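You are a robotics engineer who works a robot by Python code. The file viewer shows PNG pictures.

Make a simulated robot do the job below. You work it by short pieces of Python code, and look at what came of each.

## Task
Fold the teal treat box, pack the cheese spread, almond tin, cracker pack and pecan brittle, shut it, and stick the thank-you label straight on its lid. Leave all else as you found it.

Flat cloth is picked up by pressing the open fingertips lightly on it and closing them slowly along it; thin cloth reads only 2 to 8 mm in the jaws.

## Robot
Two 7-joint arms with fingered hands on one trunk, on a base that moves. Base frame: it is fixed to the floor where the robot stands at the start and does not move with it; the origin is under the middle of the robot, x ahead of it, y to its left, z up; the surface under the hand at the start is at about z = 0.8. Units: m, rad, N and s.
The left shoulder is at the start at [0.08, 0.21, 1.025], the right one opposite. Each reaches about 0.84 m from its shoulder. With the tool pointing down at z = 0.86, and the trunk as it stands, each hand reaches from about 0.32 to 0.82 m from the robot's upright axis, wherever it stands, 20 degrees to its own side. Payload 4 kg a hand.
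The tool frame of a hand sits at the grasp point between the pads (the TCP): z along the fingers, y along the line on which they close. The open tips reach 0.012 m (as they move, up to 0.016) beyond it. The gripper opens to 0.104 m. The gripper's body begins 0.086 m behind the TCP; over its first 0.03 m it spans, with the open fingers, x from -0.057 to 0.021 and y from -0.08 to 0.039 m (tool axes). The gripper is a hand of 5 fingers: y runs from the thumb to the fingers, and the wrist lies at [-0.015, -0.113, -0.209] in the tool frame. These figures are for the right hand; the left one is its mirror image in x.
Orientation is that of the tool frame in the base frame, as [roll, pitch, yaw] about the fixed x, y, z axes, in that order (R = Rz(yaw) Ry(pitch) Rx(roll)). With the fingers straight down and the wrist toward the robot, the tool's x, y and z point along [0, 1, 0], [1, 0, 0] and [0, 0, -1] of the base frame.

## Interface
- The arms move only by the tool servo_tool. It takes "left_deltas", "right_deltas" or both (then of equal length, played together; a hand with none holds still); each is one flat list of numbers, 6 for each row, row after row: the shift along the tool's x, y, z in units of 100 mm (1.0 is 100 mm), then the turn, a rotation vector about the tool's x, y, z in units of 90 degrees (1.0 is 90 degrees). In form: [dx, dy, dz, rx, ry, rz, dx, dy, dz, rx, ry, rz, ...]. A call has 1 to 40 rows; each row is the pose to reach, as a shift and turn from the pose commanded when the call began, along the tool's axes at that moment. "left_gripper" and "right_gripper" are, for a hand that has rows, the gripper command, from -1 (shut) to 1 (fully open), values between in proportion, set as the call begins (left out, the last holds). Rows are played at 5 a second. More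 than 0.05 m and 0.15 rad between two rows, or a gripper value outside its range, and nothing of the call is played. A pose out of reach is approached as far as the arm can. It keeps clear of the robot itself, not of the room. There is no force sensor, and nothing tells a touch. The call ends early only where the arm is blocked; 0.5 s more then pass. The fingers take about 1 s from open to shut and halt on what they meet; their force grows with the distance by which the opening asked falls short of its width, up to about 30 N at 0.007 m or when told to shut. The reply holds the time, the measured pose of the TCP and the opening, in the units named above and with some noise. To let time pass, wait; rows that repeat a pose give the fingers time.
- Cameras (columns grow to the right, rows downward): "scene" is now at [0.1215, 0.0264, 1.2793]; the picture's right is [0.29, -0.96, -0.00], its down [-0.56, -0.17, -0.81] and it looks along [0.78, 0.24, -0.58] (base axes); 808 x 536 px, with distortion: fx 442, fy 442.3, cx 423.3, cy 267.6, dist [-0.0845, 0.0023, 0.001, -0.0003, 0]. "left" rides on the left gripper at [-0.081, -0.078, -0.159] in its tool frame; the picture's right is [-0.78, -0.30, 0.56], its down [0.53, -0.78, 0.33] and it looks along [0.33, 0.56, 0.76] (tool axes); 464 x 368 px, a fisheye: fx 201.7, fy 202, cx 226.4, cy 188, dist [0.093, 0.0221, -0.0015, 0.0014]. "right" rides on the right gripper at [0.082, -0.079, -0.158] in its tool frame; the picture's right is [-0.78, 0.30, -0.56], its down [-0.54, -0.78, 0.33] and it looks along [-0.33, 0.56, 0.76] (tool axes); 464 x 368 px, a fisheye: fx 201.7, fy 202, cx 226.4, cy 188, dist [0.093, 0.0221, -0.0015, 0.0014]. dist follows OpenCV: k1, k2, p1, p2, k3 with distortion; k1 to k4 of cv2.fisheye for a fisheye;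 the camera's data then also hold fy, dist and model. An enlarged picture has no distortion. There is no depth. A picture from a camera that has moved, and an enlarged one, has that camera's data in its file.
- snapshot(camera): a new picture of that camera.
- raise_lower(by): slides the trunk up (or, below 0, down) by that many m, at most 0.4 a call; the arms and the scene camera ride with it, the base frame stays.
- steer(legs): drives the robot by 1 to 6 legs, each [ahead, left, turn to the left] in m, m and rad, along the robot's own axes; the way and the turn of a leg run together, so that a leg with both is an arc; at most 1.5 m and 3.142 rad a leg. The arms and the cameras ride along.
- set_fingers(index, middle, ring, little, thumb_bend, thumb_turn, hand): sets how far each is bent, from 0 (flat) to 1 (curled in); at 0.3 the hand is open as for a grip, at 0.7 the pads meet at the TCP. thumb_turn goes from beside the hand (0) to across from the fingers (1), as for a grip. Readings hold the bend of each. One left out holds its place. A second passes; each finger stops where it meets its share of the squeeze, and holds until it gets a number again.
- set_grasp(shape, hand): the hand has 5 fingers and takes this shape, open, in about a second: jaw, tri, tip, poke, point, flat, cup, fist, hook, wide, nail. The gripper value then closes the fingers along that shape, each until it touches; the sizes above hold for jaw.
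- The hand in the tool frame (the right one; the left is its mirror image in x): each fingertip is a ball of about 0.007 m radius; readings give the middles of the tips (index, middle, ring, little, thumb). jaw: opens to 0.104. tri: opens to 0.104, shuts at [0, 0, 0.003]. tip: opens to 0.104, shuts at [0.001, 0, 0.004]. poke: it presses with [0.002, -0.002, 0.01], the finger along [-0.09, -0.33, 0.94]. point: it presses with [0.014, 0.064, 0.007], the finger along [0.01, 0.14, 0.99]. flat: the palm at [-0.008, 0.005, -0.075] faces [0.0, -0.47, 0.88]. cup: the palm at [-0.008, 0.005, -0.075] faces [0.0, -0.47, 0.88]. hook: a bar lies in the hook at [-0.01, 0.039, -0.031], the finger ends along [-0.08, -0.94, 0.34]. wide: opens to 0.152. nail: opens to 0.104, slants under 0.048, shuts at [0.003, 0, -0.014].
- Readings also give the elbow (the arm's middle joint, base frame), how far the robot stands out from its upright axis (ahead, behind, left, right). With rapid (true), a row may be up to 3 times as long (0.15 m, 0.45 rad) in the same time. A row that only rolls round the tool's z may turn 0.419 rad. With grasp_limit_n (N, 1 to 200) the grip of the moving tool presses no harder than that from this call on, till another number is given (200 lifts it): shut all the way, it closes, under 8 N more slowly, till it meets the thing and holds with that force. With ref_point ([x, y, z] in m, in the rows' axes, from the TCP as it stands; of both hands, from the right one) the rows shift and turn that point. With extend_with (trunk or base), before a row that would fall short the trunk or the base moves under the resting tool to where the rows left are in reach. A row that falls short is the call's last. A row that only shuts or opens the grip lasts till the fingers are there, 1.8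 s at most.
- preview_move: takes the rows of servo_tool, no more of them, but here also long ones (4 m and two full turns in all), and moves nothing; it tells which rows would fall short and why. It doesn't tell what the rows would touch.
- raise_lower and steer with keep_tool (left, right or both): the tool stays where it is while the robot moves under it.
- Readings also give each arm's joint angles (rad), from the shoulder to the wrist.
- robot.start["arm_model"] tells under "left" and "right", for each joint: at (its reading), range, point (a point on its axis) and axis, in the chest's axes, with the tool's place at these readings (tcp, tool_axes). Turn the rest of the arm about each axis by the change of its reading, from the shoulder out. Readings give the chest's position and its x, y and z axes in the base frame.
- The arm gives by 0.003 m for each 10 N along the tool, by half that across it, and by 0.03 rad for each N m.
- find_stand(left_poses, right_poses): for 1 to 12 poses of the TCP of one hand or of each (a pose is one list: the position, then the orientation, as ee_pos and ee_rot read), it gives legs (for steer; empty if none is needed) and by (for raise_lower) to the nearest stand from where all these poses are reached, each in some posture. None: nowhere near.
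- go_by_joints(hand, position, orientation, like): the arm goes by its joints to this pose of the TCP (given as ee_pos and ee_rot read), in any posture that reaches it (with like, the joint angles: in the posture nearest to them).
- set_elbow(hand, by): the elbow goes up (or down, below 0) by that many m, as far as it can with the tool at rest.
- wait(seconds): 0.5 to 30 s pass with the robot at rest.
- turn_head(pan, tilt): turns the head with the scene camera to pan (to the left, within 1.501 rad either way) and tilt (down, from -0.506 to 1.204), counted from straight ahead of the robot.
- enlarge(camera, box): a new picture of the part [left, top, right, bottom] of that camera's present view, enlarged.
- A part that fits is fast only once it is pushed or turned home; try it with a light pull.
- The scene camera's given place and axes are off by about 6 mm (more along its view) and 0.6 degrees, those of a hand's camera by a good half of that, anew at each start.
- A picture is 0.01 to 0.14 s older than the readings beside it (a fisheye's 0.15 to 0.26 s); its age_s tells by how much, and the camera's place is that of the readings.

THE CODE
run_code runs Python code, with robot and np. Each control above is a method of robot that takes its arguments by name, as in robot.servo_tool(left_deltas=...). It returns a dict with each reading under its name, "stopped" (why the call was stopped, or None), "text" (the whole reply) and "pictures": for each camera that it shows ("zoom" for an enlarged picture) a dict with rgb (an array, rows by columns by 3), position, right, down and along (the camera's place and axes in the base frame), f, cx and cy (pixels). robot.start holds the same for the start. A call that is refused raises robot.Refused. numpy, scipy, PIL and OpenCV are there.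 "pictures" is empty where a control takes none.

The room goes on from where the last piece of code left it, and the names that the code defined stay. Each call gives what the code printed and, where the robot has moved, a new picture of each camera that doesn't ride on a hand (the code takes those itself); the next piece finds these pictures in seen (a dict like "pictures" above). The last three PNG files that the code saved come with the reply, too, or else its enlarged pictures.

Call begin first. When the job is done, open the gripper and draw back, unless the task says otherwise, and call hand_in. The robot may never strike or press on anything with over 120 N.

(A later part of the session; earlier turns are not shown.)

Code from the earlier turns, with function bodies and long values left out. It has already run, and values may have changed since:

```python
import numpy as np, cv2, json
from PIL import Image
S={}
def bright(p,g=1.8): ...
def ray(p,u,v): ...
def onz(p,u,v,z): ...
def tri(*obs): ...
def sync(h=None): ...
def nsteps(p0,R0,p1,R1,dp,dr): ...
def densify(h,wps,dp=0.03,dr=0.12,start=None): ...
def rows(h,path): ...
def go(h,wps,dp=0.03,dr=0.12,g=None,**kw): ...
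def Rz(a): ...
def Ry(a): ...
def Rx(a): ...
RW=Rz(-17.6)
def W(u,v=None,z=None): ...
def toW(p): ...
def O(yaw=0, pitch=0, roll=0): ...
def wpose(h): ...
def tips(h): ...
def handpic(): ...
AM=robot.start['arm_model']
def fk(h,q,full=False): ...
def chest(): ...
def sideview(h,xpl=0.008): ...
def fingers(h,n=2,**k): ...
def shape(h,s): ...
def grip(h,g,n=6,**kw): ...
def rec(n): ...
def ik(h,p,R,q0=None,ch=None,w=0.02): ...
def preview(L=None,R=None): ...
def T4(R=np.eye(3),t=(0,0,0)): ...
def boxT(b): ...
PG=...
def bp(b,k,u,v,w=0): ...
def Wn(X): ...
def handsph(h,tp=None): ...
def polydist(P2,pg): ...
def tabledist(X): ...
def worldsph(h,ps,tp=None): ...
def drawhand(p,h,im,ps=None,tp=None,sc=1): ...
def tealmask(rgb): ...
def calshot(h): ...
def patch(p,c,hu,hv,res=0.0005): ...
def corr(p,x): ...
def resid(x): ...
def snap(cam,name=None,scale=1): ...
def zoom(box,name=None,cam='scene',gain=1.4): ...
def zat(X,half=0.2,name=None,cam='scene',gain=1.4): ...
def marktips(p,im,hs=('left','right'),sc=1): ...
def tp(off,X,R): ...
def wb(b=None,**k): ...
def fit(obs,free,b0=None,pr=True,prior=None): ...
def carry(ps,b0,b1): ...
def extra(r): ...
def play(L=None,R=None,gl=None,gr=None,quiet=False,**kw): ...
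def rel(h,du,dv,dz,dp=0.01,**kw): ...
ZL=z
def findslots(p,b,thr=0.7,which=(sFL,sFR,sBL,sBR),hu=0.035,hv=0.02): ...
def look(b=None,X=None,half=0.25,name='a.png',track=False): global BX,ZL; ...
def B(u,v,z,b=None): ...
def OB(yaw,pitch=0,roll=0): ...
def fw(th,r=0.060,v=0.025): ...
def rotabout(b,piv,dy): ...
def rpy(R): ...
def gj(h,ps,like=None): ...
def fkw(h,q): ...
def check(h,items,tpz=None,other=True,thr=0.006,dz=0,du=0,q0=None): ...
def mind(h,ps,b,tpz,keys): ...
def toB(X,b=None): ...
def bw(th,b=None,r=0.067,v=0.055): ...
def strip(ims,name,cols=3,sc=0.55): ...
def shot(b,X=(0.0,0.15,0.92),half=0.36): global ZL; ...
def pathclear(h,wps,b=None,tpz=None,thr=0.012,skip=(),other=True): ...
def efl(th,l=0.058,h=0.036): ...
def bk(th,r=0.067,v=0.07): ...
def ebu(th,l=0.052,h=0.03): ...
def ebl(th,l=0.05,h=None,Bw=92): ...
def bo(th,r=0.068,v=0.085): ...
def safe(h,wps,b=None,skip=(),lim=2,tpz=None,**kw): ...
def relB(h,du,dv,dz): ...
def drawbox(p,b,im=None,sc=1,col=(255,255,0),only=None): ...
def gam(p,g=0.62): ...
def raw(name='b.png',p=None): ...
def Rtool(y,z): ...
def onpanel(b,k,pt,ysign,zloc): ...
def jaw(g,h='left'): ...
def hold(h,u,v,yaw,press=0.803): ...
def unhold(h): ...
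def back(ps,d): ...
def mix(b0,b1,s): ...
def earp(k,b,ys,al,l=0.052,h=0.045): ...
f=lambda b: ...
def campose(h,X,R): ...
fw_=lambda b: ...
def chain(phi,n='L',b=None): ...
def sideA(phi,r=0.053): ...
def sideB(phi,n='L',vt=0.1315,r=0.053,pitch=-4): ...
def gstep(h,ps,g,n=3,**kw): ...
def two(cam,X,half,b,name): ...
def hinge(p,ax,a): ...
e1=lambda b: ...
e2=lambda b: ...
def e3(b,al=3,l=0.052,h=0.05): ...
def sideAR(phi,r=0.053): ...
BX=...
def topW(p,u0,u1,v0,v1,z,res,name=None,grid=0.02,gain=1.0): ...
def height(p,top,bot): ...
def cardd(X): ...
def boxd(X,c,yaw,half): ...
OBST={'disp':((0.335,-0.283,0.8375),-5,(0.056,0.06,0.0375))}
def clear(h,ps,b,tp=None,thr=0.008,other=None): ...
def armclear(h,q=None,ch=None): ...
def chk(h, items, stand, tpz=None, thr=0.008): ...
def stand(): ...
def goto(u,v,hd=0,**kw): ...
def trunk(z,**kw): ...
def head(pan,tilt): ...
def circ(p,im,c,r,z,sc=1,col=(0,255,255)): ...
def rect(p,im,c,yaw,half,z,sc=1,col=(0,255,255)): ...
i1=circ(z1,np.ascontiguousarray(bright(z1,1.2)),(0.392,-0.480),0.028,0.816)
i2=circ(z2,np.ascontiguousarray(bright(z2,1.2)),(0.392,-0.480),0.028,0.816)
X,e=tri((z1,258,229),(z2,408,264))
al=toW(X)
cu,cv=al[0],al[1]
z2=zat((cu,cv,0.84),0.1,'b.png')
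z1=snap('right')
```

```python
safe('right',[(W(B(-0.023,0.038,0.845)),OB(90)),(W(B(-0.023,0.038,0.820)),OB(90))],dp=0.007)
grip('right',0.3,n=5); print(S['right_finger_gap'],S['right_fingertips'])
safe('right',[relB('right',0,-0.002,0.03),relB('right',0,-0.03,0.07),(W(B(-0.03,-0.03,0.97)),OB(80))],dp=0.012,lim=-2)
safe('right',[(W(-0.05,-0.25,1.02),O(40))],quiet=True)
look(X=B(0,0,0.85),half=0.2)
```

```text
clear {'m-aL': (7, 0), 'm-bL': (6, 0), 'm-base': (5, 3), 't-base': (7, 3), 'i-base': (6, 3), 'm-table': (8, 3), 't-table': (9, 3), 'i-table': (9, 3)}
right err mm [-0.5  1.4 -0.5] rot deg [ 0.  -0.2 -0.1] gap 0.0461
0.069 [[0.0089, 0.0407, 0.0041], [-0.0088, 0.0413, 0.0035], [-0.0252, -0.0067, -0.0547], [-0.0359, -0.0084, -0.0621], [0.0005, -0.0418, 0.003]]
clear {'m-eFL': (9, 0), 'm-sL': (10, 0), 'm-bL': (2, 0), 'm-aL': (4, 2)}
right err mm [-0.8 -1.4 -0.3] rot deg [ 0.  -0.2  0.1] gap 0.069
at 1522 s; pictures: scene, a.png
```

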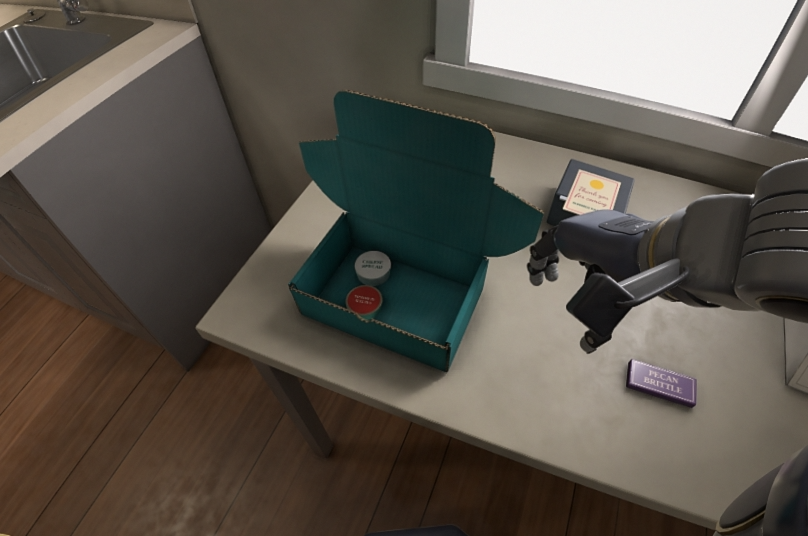

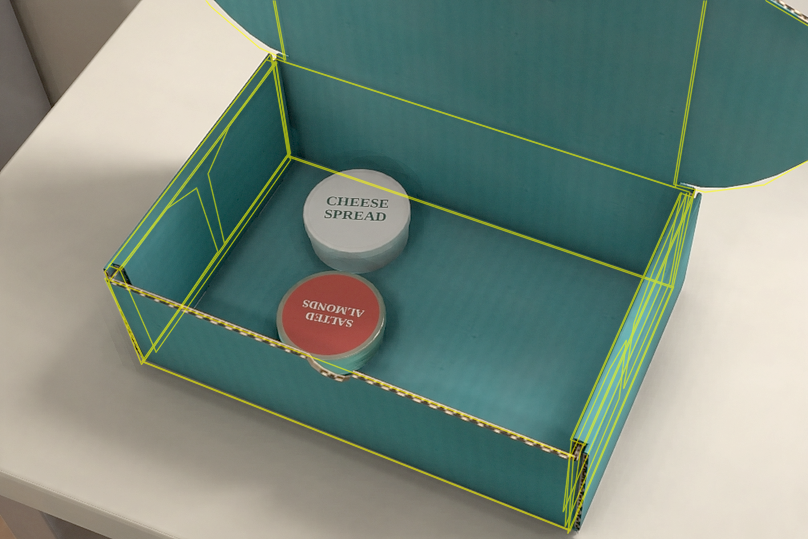

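```python
ab=toB(toW(onz(ZL,331,315,0.821)))[0]; cb=toB(toW(onz(ZL,357,209,0.826)))[0]; print(ab,cb)
OBST['almond']=(tuple(B(ab[0],ab[1],0.812)),0,(0.025,0.025,0.009))
for st in [(-0.42,-0.54,1.15,-60),(-0.42,-0.58,1.12,-50),(-0.41,-0.6,1.12,-45),(-0.41,-0.6,1.12,-60),(-0.41,-0.5,1.12,-70)]:
    print(st)
    chk('left',[('cr',(W(0.378,-0.71,0.815),O(-75))),('cr r',(W(0.378,-0.71,0.815),O(-75,0,10))),('cr -r',(W(0.378,-0.71,0.815),O(-75,0,-10))),('up',(W(0.378,-0.70,0.90),O(-75))),('out',(W(0.36,-0.52,0.93),O(-60)))],st,jaw(0.4,'left'),thr=0.03)
head(-1.45,0.8); p=snap('scene','a.png',1.2)
```

```text
[-0.0228  0.0349  0.821 ] [0.0412 0.0522 0.826 ]
(-0.42, -0.54, 1.15, -60)
cr ik 0.000 [ 1.   1.2 -0.7  0.4  1.2 -1.2 -1.2] elb [ 0.08 -0.5   1.03] {'card': 0.035, 'table': 0.169} {'l-table': 25, 't-table': 5, 'r-table': 8, 'm-table': 4, 'i-table': 5, 'l-crack': 17, 't-crack': 12, 'r-crack': 13, 'm-crack': 12, 'i-crack': 11}
cr r ik 0.000 [ 1.1  1.1 -0.8  0.7  1.1 -1.1 -1.1] elb [ 0.06 -0.48  1.  ] {'card': 0.028, 'table': 0.142} {'m-table': 6, 't-table': 5, 'i-table': 4, 'r-table': 13, 'cam-card': 21, 'l-crack': 22, 't-crack': 12, 'r-crack': 13, 'm-crack': 12, 'i-crack': 11}
cr -r ik 0.021 [ 0.9  1.3 -0.6  0.1  1.3 -1.3 -1.3] elb [ 0.09 -0.53  1.06] {'card': 0.034, 'table': 0.166} {'l-table': 17, 't-table': 5, 'r-table': 3, 'm-table': 2, 'i-table': 6, 'l-crack': 13, 't-crack': 12, 'r-crack': 13, 'm-crack': 12, 'i-crack': 11}
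up ik 0.000 [ 1.1  1.3 -0.7  0.5  1.2 -1.4 -1. ] elb [ 0.08 -0.49  1.05] {'card': 0.048, 'table': 0.198} {'cam-card': -2}
out ik 0.000 [ 1.5  1.2 -0.7  0.9  1.2 -1.5 -0.9] elb [ 0.04 -0.38  1.02] {'card': 0.191, 'table': 0.167} {}
(-0.42, -0.58, 1.12, -50)
cr ik 0.000 [ 0.8  1.3 -0.7  0.3  1.3 -1.2 -1.2] elb [ 0.08 -0.51  1.02] {'card': 0.032, 'table': 0.168} {'l-table': 25, 't-table': 5, 'r-table': 8, 'm-table': 4, 'i-table': 5, 'l-crack': 17, 't-crack': 12, 'r-crack': 13, 'm-crack': 12, 'i-crack': 11}
cr r ik 0.000 [ 0.9  1.2 -0.8  0.7  1.1 -1.1 -1. ] elb [ 0.06 -0.48  0.99] {'card': 0.028, 'table': 0.131} {'m-table': 6, 't-table': 5, 'i-table': 4, 'r-table': 13, 'cam-card': 21, 'l-crack': 22, 't-crack': 12, 'r-crack': 13, 'm-crack': 12, 'i-crack': 11}
cr -r ik 0.025 [ 0.8  1.4 -0.6  0.1  1.3 -1.3 -1.2] elb [ 0.08 -0.53  1.05] {'card': 0.033, 'table': 0.166} {'l-table': 17, 't-table': 5, 'r-table': 3, 'm-table': 2, 'i-table': 6, 'l-crack': 13, 't-crack': 12, 'r-crack': 13, 'm-crack': 12, 'i-crack': 11}
up ik 0.000 [ 0.9  1.4 -0.6  0.4  1.2 -1.4 -1. ] elb [ 0.08 -0.5   1.05] {'card': 0.044, 'table': 0.193} {'cam-card': -2}
out ik 0.000 [ 1.3  1.3 -0.7  0.8  1.2 -1.5 -0.9] elb [ 0.04 -0.38  1.02] {'card': 0.19, 'table': 0.162} {}
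(-0.41, -0.6, 1.12, -45)
cr ik 0.000 [ 0.7  1.3 -0.7  0.3  1.3 -1.2 -1.2] elb [ 0.08 -0.5   1.02] {'card': 0.034, 'table': 0.164} {'l-table': 25, 't-table': 5, 'r-table': 8, 'm-table': 4, 'i-table': 5, 'l-crack': 17, 't-crack': 12, 'r-crack': 13, 'm-crack': 12, 'i-crack': 11}
cr r ik 0.000 [ 0.8  1.1 -0.8  0.7  1.2 -1.1 -1. ] elb [ 0.06 -0.48  0.98] {'card': 0.029, 'table': 0.129} {'m-table': 6, 't-table': 5, 'i-table': 4, 'r-table': 13, 'cam-card': 21, 'l-crack': 22, 't-crack': 12, 'r-crack': 13, 'm-crack': 12, 'i-crack': 11}
cr -r ik 0.022 [ 0.7  1.4 -0.6  0.1  1.3 -1.3 -1.2] elb [ 0.08 -0.53  1.05] {'card': 0.033, 'table': 0.166} {'l-table': 17, 't-table': 5, 'r-table': 3, 'm-table': 2, 'i-table': 6, 'l-crack': 13, 't-crack': 12, 'r-crack': 13, 'm-crack': 12, 'i-crack': 11}
up ik 0.000 [ 0.8  1.4 -0.7  0.5  1.2 -1.4 -1. ] elb [ 0.08 -0.49  1.04] {'card': 0.045, 'table': 0.19} {'cam-card': -2}
out ik 0.000 [ 1.2  1.3 -0.7  0.8  1.2 -1.5 -0.9] elb [ 0.04 -0.38  1.02] {'card': 0.19, 'table': 0.161} {}
(-0.41, -0.6, 1.12, -60)
cr ik 0.000 [ 1.2  1.2 -0.7  0.6  1.2 -1.3 -1.1] elb [ 0.08 -0.51  0.99] {'card': 0.033, 'table': 0.135} {'l-table': 25, 't-table': 5, 'r-table': 8, 'm-table': 4, 'i-table': 5, 'l-crack': 17, 't-crack': 12, 'r-crack': 13, 'm-crack': 12, 'i-crack': 11}
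cr r ik 0.000 [ 1.3  1.1 -0.8  0.9  1.1 -1.2 -1.1] elb [ 0.06 -0.49  0.96] {'card': 0.026, 'table': 0.107} {'m-table': 6, 't-table': 5, 'i-table': 4, 'r-table': 13, 'cam-card': 21, 'l-crack': 22, 't-crack': 12, 'r-crack': 13, 'm-crack': 12, 'i-crack': 11}
cr -r ik 0.000 [ 1.   1.3 -0.6  0.1  1.3 -1.4 -1.3] elb [ 0.1  -0.55  1.04] {'card': 0.021, 'table': 0.163} {'l-table': 17, 't-table': 5, 'r-table': 3, 'm-table': 2, 'i-table': 6, 'l-crack': 13, 't-crack': 12, 'r-crack': 13, 'm-crack': 12, 'i-crack': 11}
up ik 0.000 [ 1.2  1.3 -0.7  0.7  1.2 -1.5 -1. ] elb [ 0.09 -0.5   1.02] {'card': 0.039, 'table': 0.164} {'cam-card': -2}
out ik 0.000 [ 1.6  1.2 -0.6  0.9  1.2 -1.6 -0.9] elb [ 0.05 -0.41  1.01] {'card': 0.18, 'table': 0.154} {}
(-0.41, -0.5, 1.12, -70)
cr ik 0.000 [ 1.2  1.2 -0.7  0.6  1.2 -1.3 -1. ] elb [ 0.09 -0.48  0.99] {'card': 0.045, 'table': 0.138} {'l-table': 25, 't-table': 5, 'r-table': 8, 'm-table': 4, 'i-table': 5, 'l-crack': 17, 't-crack': 12, 'r-crack': 13, 'm-crack': 12, 'i-crack': 11}
cr r ik 0.000 [ 1.3  1.1 -0.8  0.8  1.1 -1.2 -1. ] elb [ 0.07 -0.46  0.97] {'card': 0.034, 'table': 0.111} {'m-table': 6, 't-table': 5, 'i-table': 4, 'r-table': 13, 'cam-card': 21, 'l-crack': 22, 't-crack': 12, 'r-crack': 13, 'm-crack': 12, 'i-crack': 11}
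cr -r ik 0.001 [ 1.1  1.4 -0.6  0.1  1.3 -1.3 -1.2] elb [ 0.1  -0.53  1.04] {'card': 0.036, 'table': 0.163} {'l-table': 17, 't-table': 5, 'r-table': 3, 'm-table': 2, 'i-table': 6, 'l-crack': 13, 't-crack': 12, 'r-crack': 13, 'm-crack': 12, 'i-crack': 11}
up ik 0.000 [ 1.3  1.3 -0.7  0.7  1.2 -1.4 -0.9] elb [ 0.1  -0.48  1.02] {'card': 0.051, 'table': 0.167} {'cam-card': -2}
out ik 0.000 [ 1.7  1.2 -0.6  1.   1.2 -1.6 -0.8] elb [ 0.06 -0.37  1.  ] {'card': 0.191, 'table': 0.142} {}
at 1523 s; pictures: scene, a.png
```

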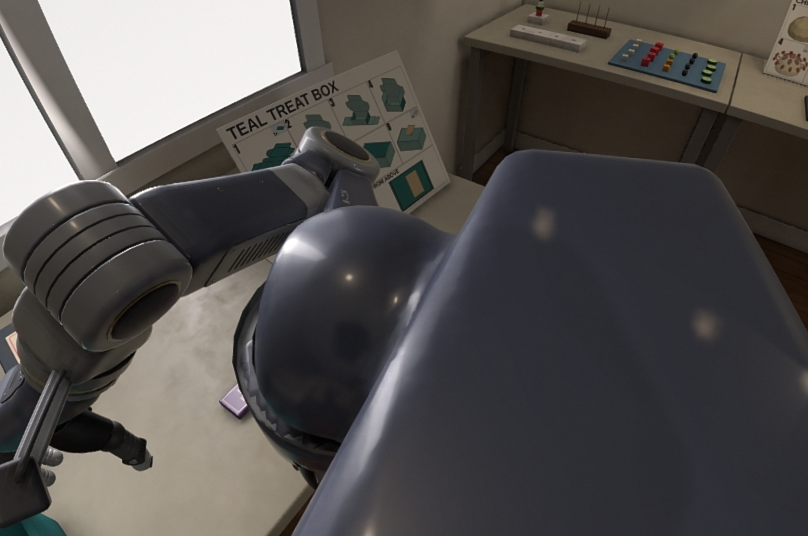

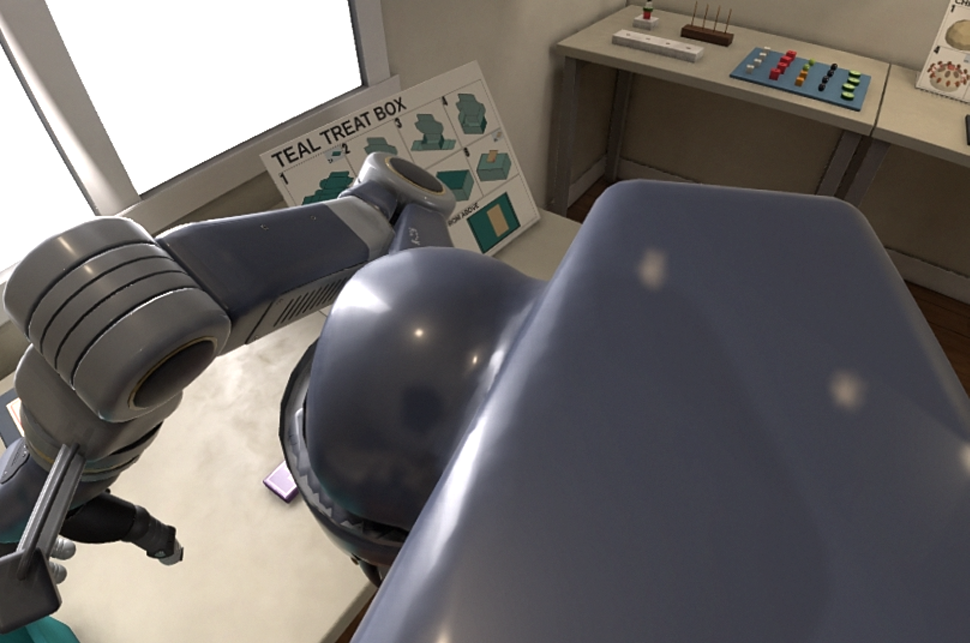

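```python
print(toW(onz(p,700/1.2,95/1.2,0.8)),toW(onz(p,556/1.2,45/1.2,0.8)))
def RF(a,l,z,yaw=0,pitch=0,roll=0):
    c,hd=stand(); q=Rz(hd)@np.array([a,l,0.]); return (W(c[0]+q[0],c[1]+q[1],z),O(hd+yaw,pitch,roll))
head(0,0.8)
safe('left',[RF(0.36,0.30,1.02,-25)],quiet=True)
print(S['left_joint angles'],S['right_joint angles'],S['stands out'])
goto(-0.52,-0.50,25)
safe('right',[RF(0.36,-0.25,1.02,25)],quiet=True)
goto(-0.52,-0.50,-70)
head(1.0,0.7)
print(wpose('left')[0],wpose('right')[0])
```

```text
[-0.0365 -1.8153  0.8   ] [ 0.491  -1.9455  0.8   ]
[1.517, 1.196, -0.908, 2.164, 1.534, -1.676, 0.063] [1.138, 1.456, -0.962, 2.464, 1.414, -1.695, 0.951] [0.437, 0.27, 0.556, 0.556]
None [] (array([-0.516, -0.497,  1.15 ]), 24.3)
None [] (array([-0.517, -0.501,  1.15 ]), -70.9)
[-0.1174 -0.7408  1.0227] [-0.6358 -0.92    1.0219]
at 1539 s; pictures: scene
```

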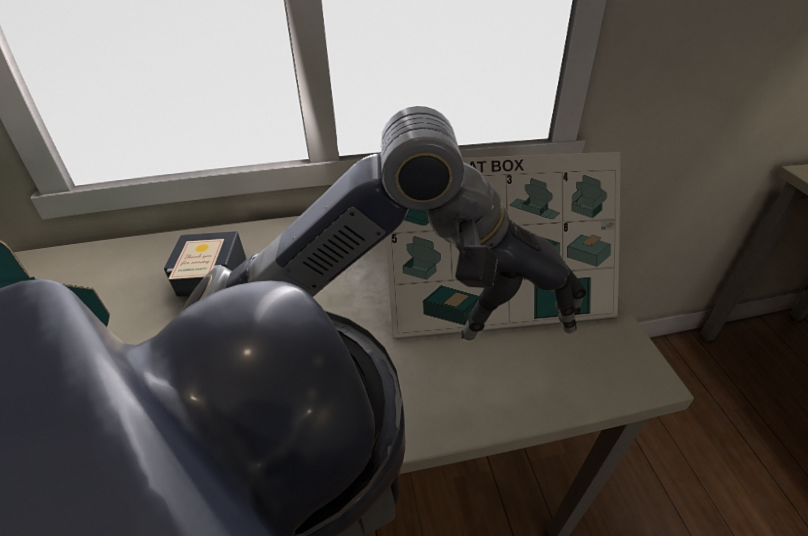

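```python
safe('left',[(W(-0.02,-0.60,1.02),O(-75)),(W(0.12,-0.46,1.0),O(-50))],quiet=True)
print(S['left_joint angles'],armclear('left'))
goto(-0.41,-0.50,-70); trunk(1.12)
print(wpose('left')[0],armclear('left'))
shape('left','jaw')
safe('left',[(W(0.32,-0.49,0.93),O(-60)),(W(0.365,-0.58,0.89),O(-72))])
print(S['left_joint angles'],armclear('left'))
z1=zat((0.378,-0.71,0.812),0.12,cam='left')
Image.fromarray(cv2.resize(rect(z1,np.ascontiguousarray(bright(z1,1.2)),(0.378,-0.71),15,(0.0485,0.0245),0.817),None,fx=1.6,fy=1.6)).save('a.png'); snap('left','b.png',1.6)
```

```text
Traceback (most recent call last):
  File "code134", line 1, in <module>
    safe('left',[(W(-0.02,-0.60,1.02),O(-75)),(W(0.12,-0.46,1.0),O(-50))],quiet=True)
    ~~~~^^^^^^^^^^^^^^^^^^^^^^^^^^^^^^^^^^^^^^^^^^^^^^^^^^^^^^^^^^^^^^^^^^^^^^^^^^^^^
  File "code69", line 8, in safe
    if not t.startswith('every'): raise RuntimeError(t)
                                  ^^^^^^^^^^^^^^^^^^^^^
RuntimeError: left hand would fall short: row 7, 8, 9, 10, 11, 12, 13 (row 7: joint 1, 6 at its end (1 is at the shoulder); short by 0.021 m and 0.035 rad; another posture of the arm reaches the last pose; with extend_with the robot looks for a place from which the rows are in reach)
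left fingertips at the last pose, as now bent (base frame): [[0.863, -0.342, 0.998], [0.879, -0.336, 0.997], [0.895, -0.331, 1.001], [0.906, -0.32, 1.018], [0.824, -0.232, 0.998]]
at 1539 s; pictures: scene
```

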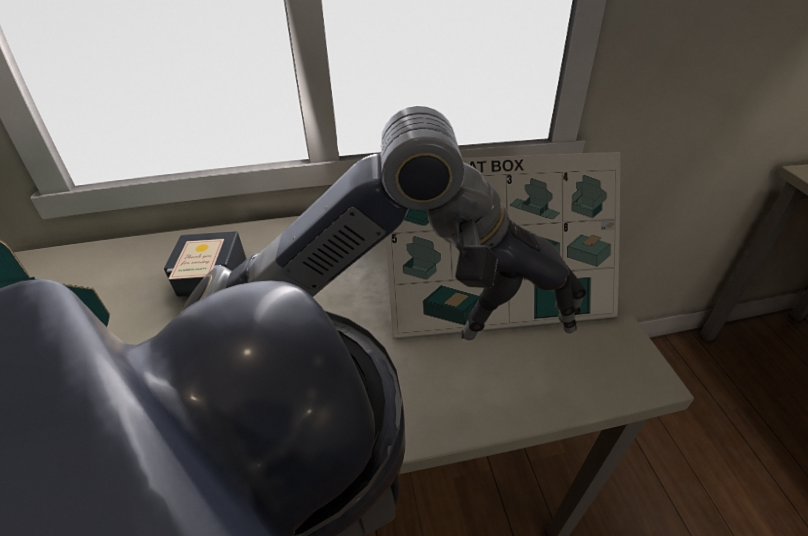

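```python
print(np.array(AM['left']['range']))
for st in [(-0.52,-0.5,1.15,-35),(-0.41,-0.52,1.12,-35),(-0.41,-0.52,1.12,-55),(-0.41,-0.48,1.12,-60)]:
    print(st)
    chk('left',[('pre',(W(0.12,-0.42,0.98),O(-30))),('out2',(W(0.3,-0.47,0.92),O(-40))),('out',(W(0.365,-0.58,0.88),O(-72))),('cr',(W(0.378,-0.71,0.815),O(-75)))],st,jaw(0.4,'left'),thr=0.003)
```

```text
[[-1.8675  1.8675]
 [-1.1519  2.1642]
 [-2.5656  2.5656]
 [ 0.0349  2.5656]
 [-2.8623  2.8623]
 [-2.0071  2.0071]
 [-3.002   3.002 ]]
(-0.52, -0.5, 1.15, -35)
pre ik 0.000 [ 1.3  1.1 -0.9  1.7  1.  -1.6  0.1] elb [-0.14 -0.2   1.  ] {'card': 0.326, 'table': 0.144} {}
out2 ik 0.000 [ 0.8  1.3 -0.8  0.6  1.1 -1.2 -0.5] elb [-0.06 -0.3   1.06] {'card': 0.213, 'table': 0.205} {}
out ik 0.101 [ 0.5  1.4 -0.6  0.1  1.2 -1.1 -1.2] elb [-0.04 -0.4   1.1 ] {'card': 0.134, 'table': 0.234} {}
cr ik 0.166 [ 0.3  1.3 -0.6  0.1  1.2 -0.9 -1.2] elb [-0.06 -0.45  1.07] {'card': 0.027, 'table': 0.177} {}
(-0.41, -0.52, 1.12, -35)
pre ik 0.000 [ 1.5  1.  -0.8  2.1  1.1 -1.8  0.2] elb [-0.07 -0.19  0.96] {'card': 0.326, 'table': 0.102} {}
out2 ik 0.000 [ 1.1  1.1 -0.9  1.3  1.  -1.4 -0.2] elb [-0.   -0.25  0.98] {'card': 0.213, 'table': 0.128} {}
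out ik 0.000 [ 0.6  1.3 -0.8  0.5  1.3 -1.3 -1. ] elb [ 0.06 -0.37  1.04] {'card': 0.149, 'table': 0.185} {}
cr ik 0.036 [ 0.3  1.4 -0.6  0.1  1.2 -1.1 -1.1] elb [ 0.06 -0.47  1.05] {'card': 0.039, 'table': 0.17} {}
(-0.41, -0.52, 1.12, -55)
pre ik 0.038 [ 1.8  0.9 -0.6  2.1  1.  -2.  -0. ] elb [-0.06 -0.29  0.91] {'card': 0.303, 'table': 0.056} {}
out2 ik 0.000 [ 1.6  1.  -0.7  1.4  1.  -1.6 -0.3] elb [-0.   -0.31  0.95] {'card': 0.213, 'table': 0.092} {}
out ik 0.000 [ 1.2  1.2 -0.7  0.8  1.2 -1.5 -1. ] elb [ 0.07 -0.38  1.  ] {'card': 0.148, 'table': 0.145} {}
cr ik 0.000 [ 0.9  1.2 -0.7  0.4  1.2 -1.2 -1.1] elb [ 0.09 -0.48  1.01] {'card': 0.046, 'table': 0.156} {}
(-0.41, -0.48, 1.12, -60)
pre ik 0.051 [ 1.8  0.8 -0.5  2.1  1.  -2.  -0. ] elb [-0.05 -0.29  0.9 ] {'card': 0.297, 'table': 0.047} {}
out2 ik 0.000 [ 1.6  1.  -0.7  1.5  0.9 -1.6 -0.3] elb [ 0.   -0.3   0.94] {'card': 0.213, 'table': 0.086} {}
out ik 0.000 [ 1.3  1.2 -0.7  0.8  1.2 -1.4 -0.9] elb [ 0.08 -0.37  1.  ] {'card': 0.149, 'table': 0.141} {}
cr ik 0.000 [ 0.9  1.3 -0.7  0.4  1.2 -1.2 -1. ] elb [ 0.09 -0.47  1.01] {'card': 0.05, 'table': 0.157} {}
at 1539 s; pictures: none, as the robot has not moved
```

```python
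goto(-0.52,-0.50,-35)
safe('left',[(W(0.12,-0.42,0.98),O(-30)),(W(0.3,-0.48,0.94),O(-45))],quiet=True)
print(S['left_joint angles'],armclear('left'))
goto(-0.41,-0.50,-35,keep_tool='left'); print(wpose('left')[0],S['left_joint angles'],armclear('left'))
goto(-0.41,-0.50,-58,keep_tool='left'); print(wpose('left')[0],S['left_joint angles'],armclear('left'))
trunk(1.12)
print(wpose('left')[0],armclear('left'))
safe('left',[(W(0.365,-0.58,0.885),O(-72))])
print(S['left_joint angles'],armclear('left'))
z1=zat((0.378,-0.71,0.812),0.12,cam='left')
Image.fromarray(cv2.resize(rect(z1,np.ascontiguousarray(bright(z1,1.2)),(0.378,-0.71),15,(0.0485,0.0245),0.817),None,fx=1.6,fy=1.6)).save('a.png'); p=snap('left','b.png',1.6)
```

```text
None [] (array([-0.518, -0.5  ,  1.15 ]), -35.3)
[0.829, 1.396, -0.942, 0.585, 1.272, -1.185, -0.557] {'card': 0.219, 'table': 0.233}
None [] (array([-0.41 , -0.501,  1.147]), -34.8)
[ 0.3046 -0.4797  0.9414] [1.122, 1.218, -1.038, 1.278, 1.178, -1.302, -0.204] {'card': 0.219, 'table': 0.179}
None [] (array([-0.408, -0.5  ,  1.15 ]), -57.6)
[ 0.3041 -0.4758  0.9411] [1.728, 1.117, -0.953, 1.417, 1.194, -1.429, -0.342] {'card': 0.222, 'table': 0.152}
None [] (array([-0.409, -0.501,  1.119]), -57.6)
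[ 0.3055 -0.4772  0.9118] {'card': 0.213, 'table': 0.122}
left err mm [-2.3  1.1 -0.3] rot deg [0.2 0.1 0. ] gap 0.0988
[1.319, 1.264, -0.932, 0.845, 1.407, -1.391, -0.897] {'card': 0.154, 'table': 0.161}
at 1559 s; pictures: scene, a.png, b.png
```

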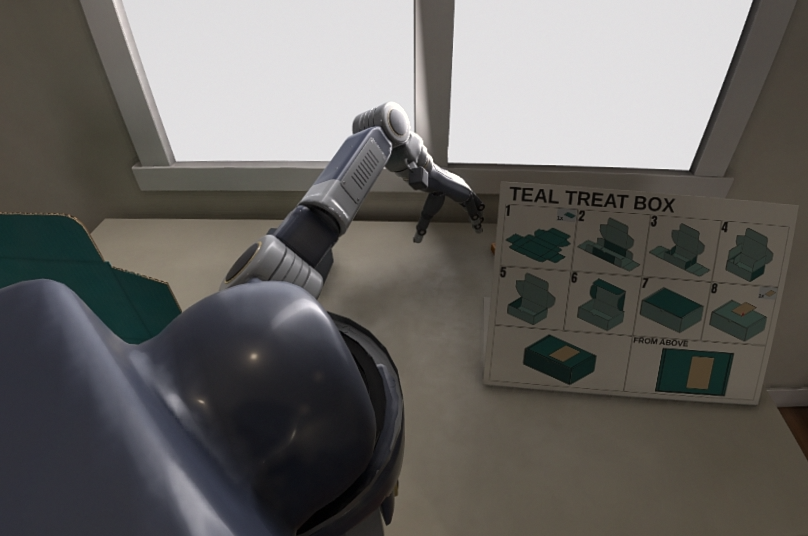

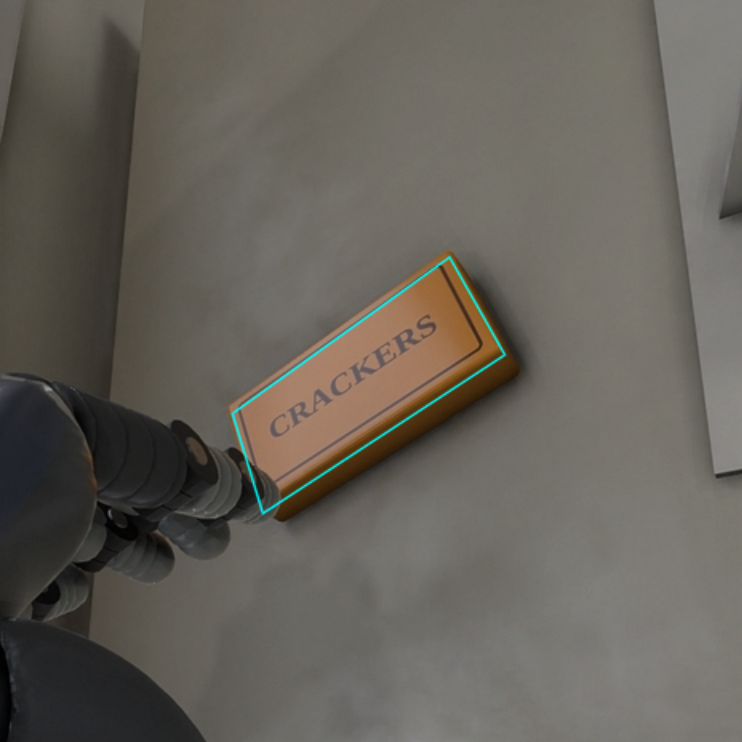

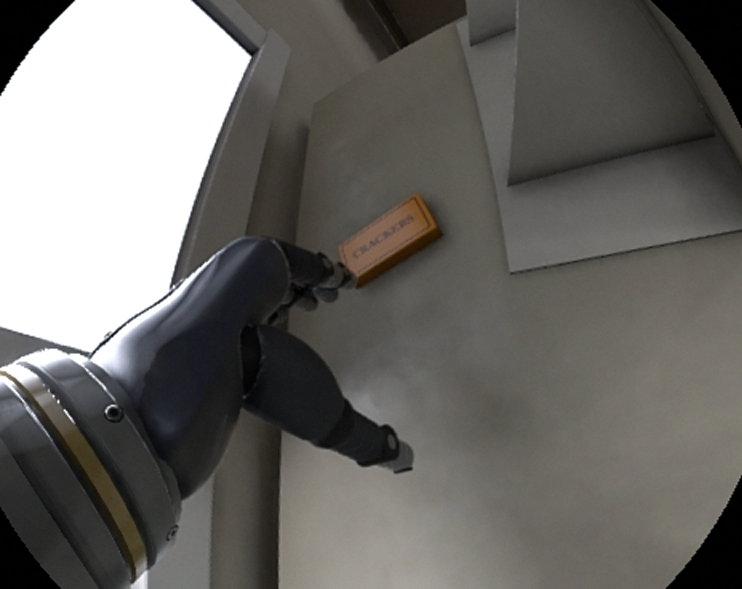

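```python
g0=toW(onz(p,508/1.6,184/1.6,0.803)); g1=toW(onz(p,715/1.6,135/1.6,0.803)); print(g0,g1,toW(onz(p,510/1.6,273/1.6,0.803)))
o,d=ray(p,518/1.6,2/1.6); o=toW(o); d=RW.T@d; print(o+d*(g0[1]-o[1])/d[1])
cs=[toW(onz(z1,x/1.6,y/1.6,0.817)) for x,y in((448,251),(500,352),(262,502),(229,406))]; print(np.round(cs,4)); cc=np.mean(cs,0); e=(cs[2]-cs[1])+(cs[3]-cs[0]); print(cc,np.degrees(np.arctan2(e[1],e[0])),np.linalg.norm(e)/2,np.linalg.norm(cs[0]-cs[1]))
z=zoom([480,255,790,410],'a.png',gain=2.0)
```

```text
[ 0.2563 -0.7293  0.803 ] [ 0.082  -0.7059  0.803 ] [ 0.2778 -0.6453  0.803 ]
[ 0.2131 -0.7293  0.9472]
[[ 0.3374 -0.7487  0.817 ]
 [ 0.3259 -0.7003  0.817 ]
 [ 0.4183 -0.6781  0.817 ]
 [ 0.4323 -0.7248  0.817 ]]
[ 0.3785 -0.713   0.817 ] 13.830847446138167 0.09642158296279829 0.049789902519819566
at 1559 s; pictures: a.png
```

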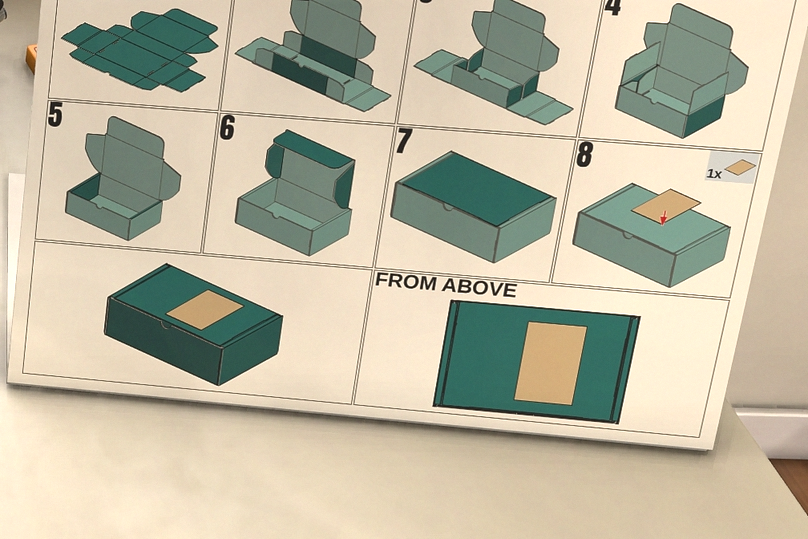

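```python
zc=zoom([625,330,765,405],'a.png',gain=2.0); zc2=zoom([505,322,625,395],'b.png',gain=2.0); print(zc['rgb'].shape)
```

```text
(539, 808, 3)
at 1559 s; pictures: a.png, b.png
```

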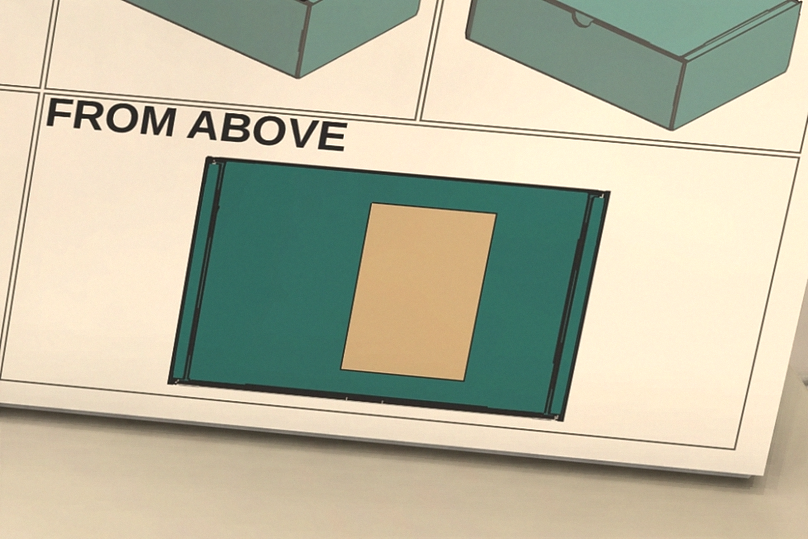

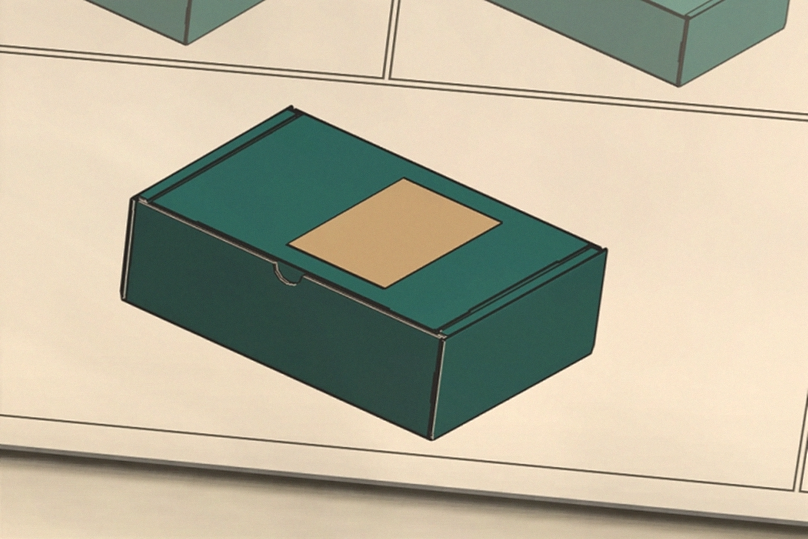

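```python
for k in ('base','lid','flap','wL','sL','aL','F','B'): print(k,np.round(PG[k],4).tolist())
bb=wb(u=0,v=0,yaw=0,F=90,B=90,lid=90,flap=90,wL=90,wR=90,sL=90,sR=90); T=boxT(bb)
for k in ('base','lid','flap','wL','sL','aL','F','B'):
    P=np.c_[PG[k],np.zeros(len(PG[k]))]@T[k][:3,:3].T+T[k][:3,3]; print(k,P.min(0).round(4),P.max(0).round(4))
src=np.float32([[207,157],[610,191],[563,421],[168,383]]); dst=np.float32([[0.079,0.1245],[0.079,-0.1245],[-0.079,-0.1245],[-0.079,0.1245]])
H=cv2.getPerspectiveTransform(src,dst); L=cv2.perspectiveTransform(np.float32([[[371,203],[496,213],[464,381],[341,369]]]),H)[0]; print(L.round(4),L.mean(0))
```

```text
base [[-0.0767, -0.1185], [0.0767, -0.1185], [0.0767, 0.1185], [-0.0767, 0.1185]]
lid [[0.155, -0.11], [0.304, -0.11], [0.304, 0.11], [0.155, 0.11]]
flap [[0.304, -0.105], [0.36, -0.105], [0.372, -0.099], [0.377, -0.088], [0.377, 0.088], [0.372, 0.099], [0.36, 0.105], [0.304, 0.105]]
wL [[0.157, 0.109], [0.159, 0.125], [0.178, 0.152], [0.22, 0.179], [0.273, 0.179], [0.297, 0.109]]
sL [[-0.078, 0.1185], [0.078, 0.1185], [0.078, 0.2], [-0.078, 0.2]]
aL [[-0.074, 0.2], [0.074, 0.2], [0.074, 0.2065], [-0.074, 0.2065]]
F [[-0.155, -0.1175], [-0.0767, -0.1175], [-0.0767, 0.1175], [-0.155, 0.1175]]
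B [[0.0767, -0.1175], [0.155, -0.1175], [0.155, 0.1175], [0.0767, 0.1175]]
base [-0.0767 -0.1185  0.8015] [0.0767 0.1185 0.8015]
lid [-0.0723 -0.11    0.8818] [0.0767 0.11   0.8818]
flap [-0.0733 -0.105   0.8078] [-0.0733  0.105   0.8808]
wL [-0.0653  0.11    0.8108] [0.0747 0.11   0.8808]
sL [-0.078   0.1195  0.8025] [0.078  0.1195 0.884 ]
aL [-0.074  0.112  0.885] [0.074  0.1185 0.885 ]
F [-0.0777 -0.1175  0.8025] [-0.0777  0.1175  0.8808]
B [ 0.0777 -0.1175  0.8025] [0.0777 0.1175 0.8808]
[[ 0.0574  0.0183]
 [ 0.0579 -0.0588]
 [-0.058  -0.0594]
 [-0.0578  0.0177]] [-0.0001 -0.0205]
at 1559 s; pictures: none, as the robot has not moved
```

```python
LAB_V=-0.0203
OBST['gusset']=((0.2,-0.73,0.88),0,(0.04,0.003,0.08))
del OBST['crack']
shape('left','tri'); TRI_L=np.array(S['left_fingertips']); grip('left',0.55,n=4)
cu,cv=0.3785,-0.713
wp=[(W(0.372,-0.63,0.852),O(-76)),(W(cu,cv,0.845),O(-76))]
print(pathclear('left',wp+[(W(cu,cv,0.8148),O(-76))],thr=0.05))
safe('left',wp,dp=0.015)
print(S['left_joint angles'],armclear('left'))
z1=zat((cu,cv,0.812),0.1,cam='left')
Image.fromarray(marktips(z1,cv2.resize(rect(z1,np.ascontiguousarray(bright(z1,1.2)),(cu,cv),14,(0.0485,0.0245),0.817),None,fx=1.6,fy=1.6),sc=1.6)).save('a.png')
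```

```text
{'m-table': (5, 13), 't-table': (4, 13), 'i-table': (0, 13), 'cam-card': (20, 9), 'r-table': (38, 13)}
left err mm [-0.2 -0.5 -0.9] rot deg [ 0.  -0.2 -0.1] gap 0.0804
[0.935, 1.307, -0.894, 0.471, 1.375, -1.216, -0.979] {'card': 0.048, 'table': 0.172}
at 1565 s; pictures: scene, a.png
```

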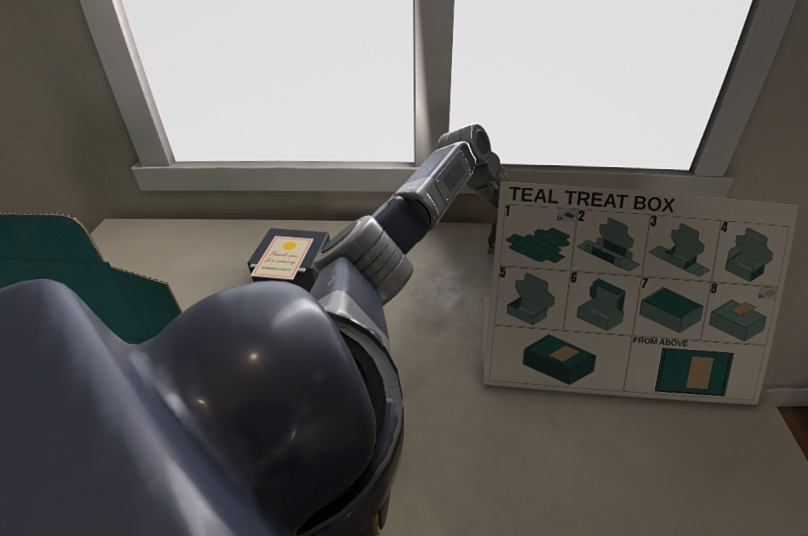

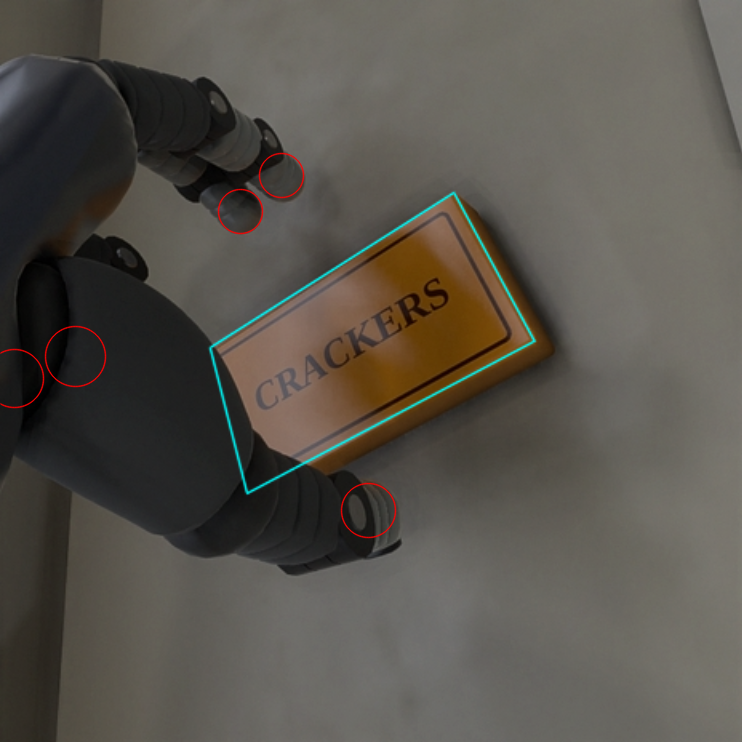

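```python
print(S['left_fingertips'])
safe('left',[(W(cu,cv,0.8152),O(-76))],dp=0.008,lim=0)
grip('left',-1,n=9,grasp_limit_n=9)
print(S['left_finger_gap'],S['left_fingertips'],wpose('left')[0]); zpick=wpose('left')[0][2]; z1=zat((cu,cv,0.815),0.1,'a.png',cam='left')
rel('left',0,0.003,0.02,dp=0.005)
print(S['left_finger_gap'],S['left_fingertips']); z2=zat((cu,cv,0.835),0.1,'b.png',cam='left')
```

```text
[[-0.0088, 0.0482, 0.0043], [0.0089, 0.046, 0.0044], [0.0245, -0.0074, -0.0552], [0.036, -0.0079, -0.0617], [-0.0003, -0.0489, 0.0029]]
clear {'m-table': (4, 1), 't-table': (4, 1), 'i-table': (4, 1)}
left err mm [-1.7  1.3  0.1] rot deg [-0.1 -0.2  0. ] gap 0.0804
0.0438 [[-0.0086, 0.0268, 0.0042], [0.008, 0.027, 0.0034], [0.0252, -0.0052, -0.0646], [0.0371, -0.0058, -0.069], [0.0008, -0.0332, 0.0031]] [ 0.3767 -0.7116  0.8153]
left err mm [-1.4  0.9 -1.8] rot deg [-0.1 -0.2  0. ] gap 0.0439
0.0439 [[-0.0086, 0.0268, 0.0042], [0.008, 0.027, 0.0034], [0.025, -0.0035, -0.0647], [0.0371, -0.0058, -0.069], [0.0008, -0.0332, 0.0031]]
at 1571 s; pictures: scene, a.png, b.png
```

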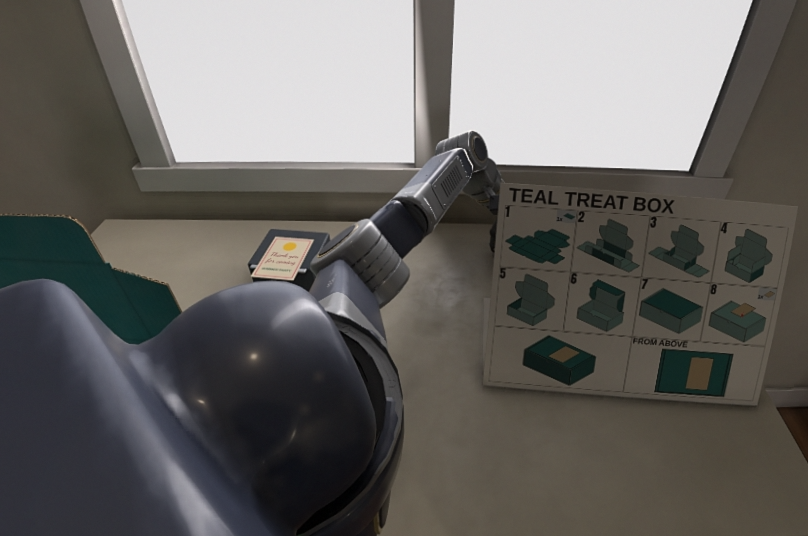

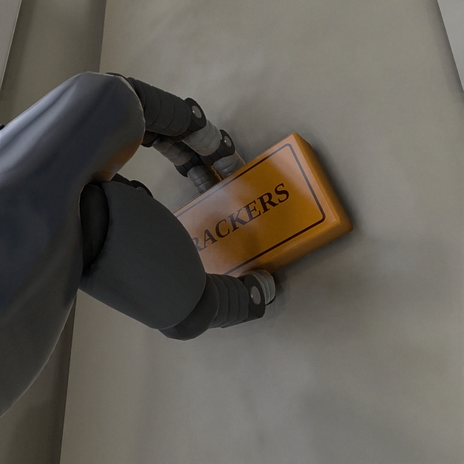

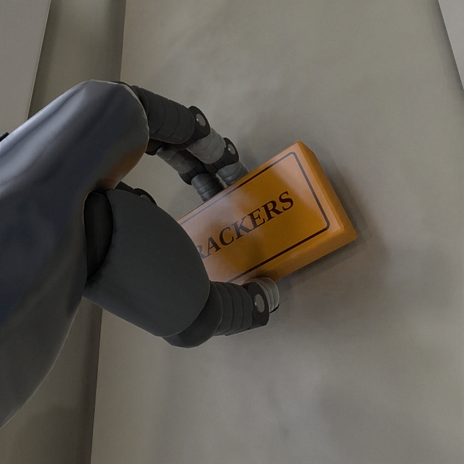

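```python
safe('left',[(W(0.372,-0.60,0.845),O(-74)),(W(0.34,-0.52,0.92),O(-58)),(W(0.31,-0.48,0.93),O(-45))],dp=0.02,quiet=True)
trunk(1.15)
goto(-0.41,-0.50,-35,keep_tool='left'); print(wpose('left')[0],S['left_joint angles'],armclear('left'))
goto(-0.52,-0.50,-35)
safe('left',[(W(0.06,-0.45,0.99),O(-30))],quiet=True)
trunk(1.2)
safe('left',[RF(0.42,0.18,1.05,-10)],quiet=True)
print(wpose('left')[0],S['left_joint angles'],S['left_finger_gap'],wpose('right')[0])
head(0.5,0.75)
```

```text
None [] (array([-0.409, -0.501,  1.148]), -57.6)
None [] (array([-0.408, -0.499,  1.15 ]), -35.1)
[ 0.3092 -0.4803  0.9607] [1.103, 1.26, -1.023, 1.257, 1.196, -1.323, -0.195] {'card': 0.224, 'table': 0.194}
None [] (array([-0.519, -0.504,  1.15 ]), -34.7)
None [] (array([-0.518, -0.503,  1.2  ]), -34.7)
[-0.0687 -0.594   1.0497] [0.97, 1.264, -1.087, 2.187, 1.054, -1.716, 0.78] 0.0425 [-0.3674 -0.9135  1.0728]
at 1591 s; pictures: scene
```

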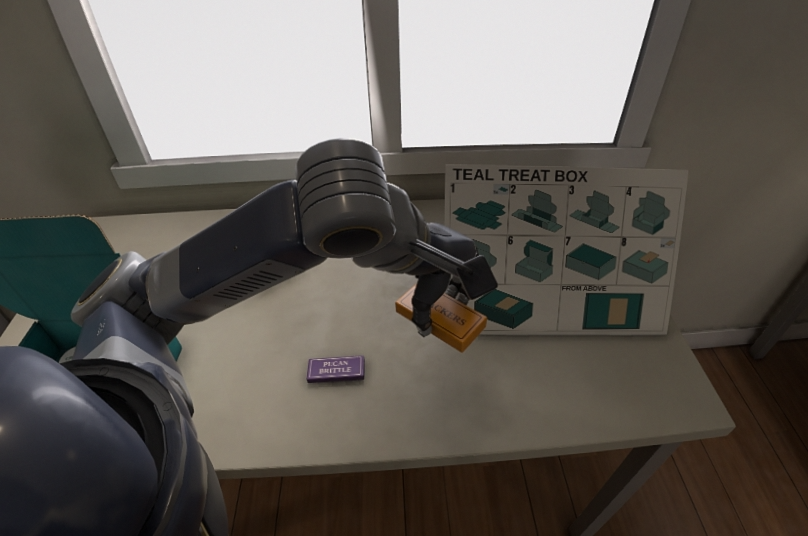

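```python
goto(-0.52,-0.50,0); goto(-0.49,-0.19,0)
head(0.15,0.85)
safe('left',[(W(B(0.0,-0.046,0.96)),OB(0)),(W(B(0.006,-0.046,0.89)),OB(0))],dp=0.02)
look(X=B(0,0,0.85),half=0.2); z1=snap('left'); Image.fromarray(drawbox(z1,BX,sc=2)).save('b.png'); print(S['left_finger_gap'],S['left_joint angles'])
```

```text
None [] (array([-0.523, -0.498,  1.198]), -0.3)
None [] (array([-0.493, -0.188,  1.198]), 0.6)
clear {'m-lid': (11, 15)}
left err mm [ 0.2 -0.5 -0.2] rot deg [ 0.2 -0.  -0.1] gap 0.0417
0.0417 [0.684, 1.019, -1.473, 1.733, 0.524, -1.335, 0.92]
at 1601 s; pictures: scene, a.png, b.png
```

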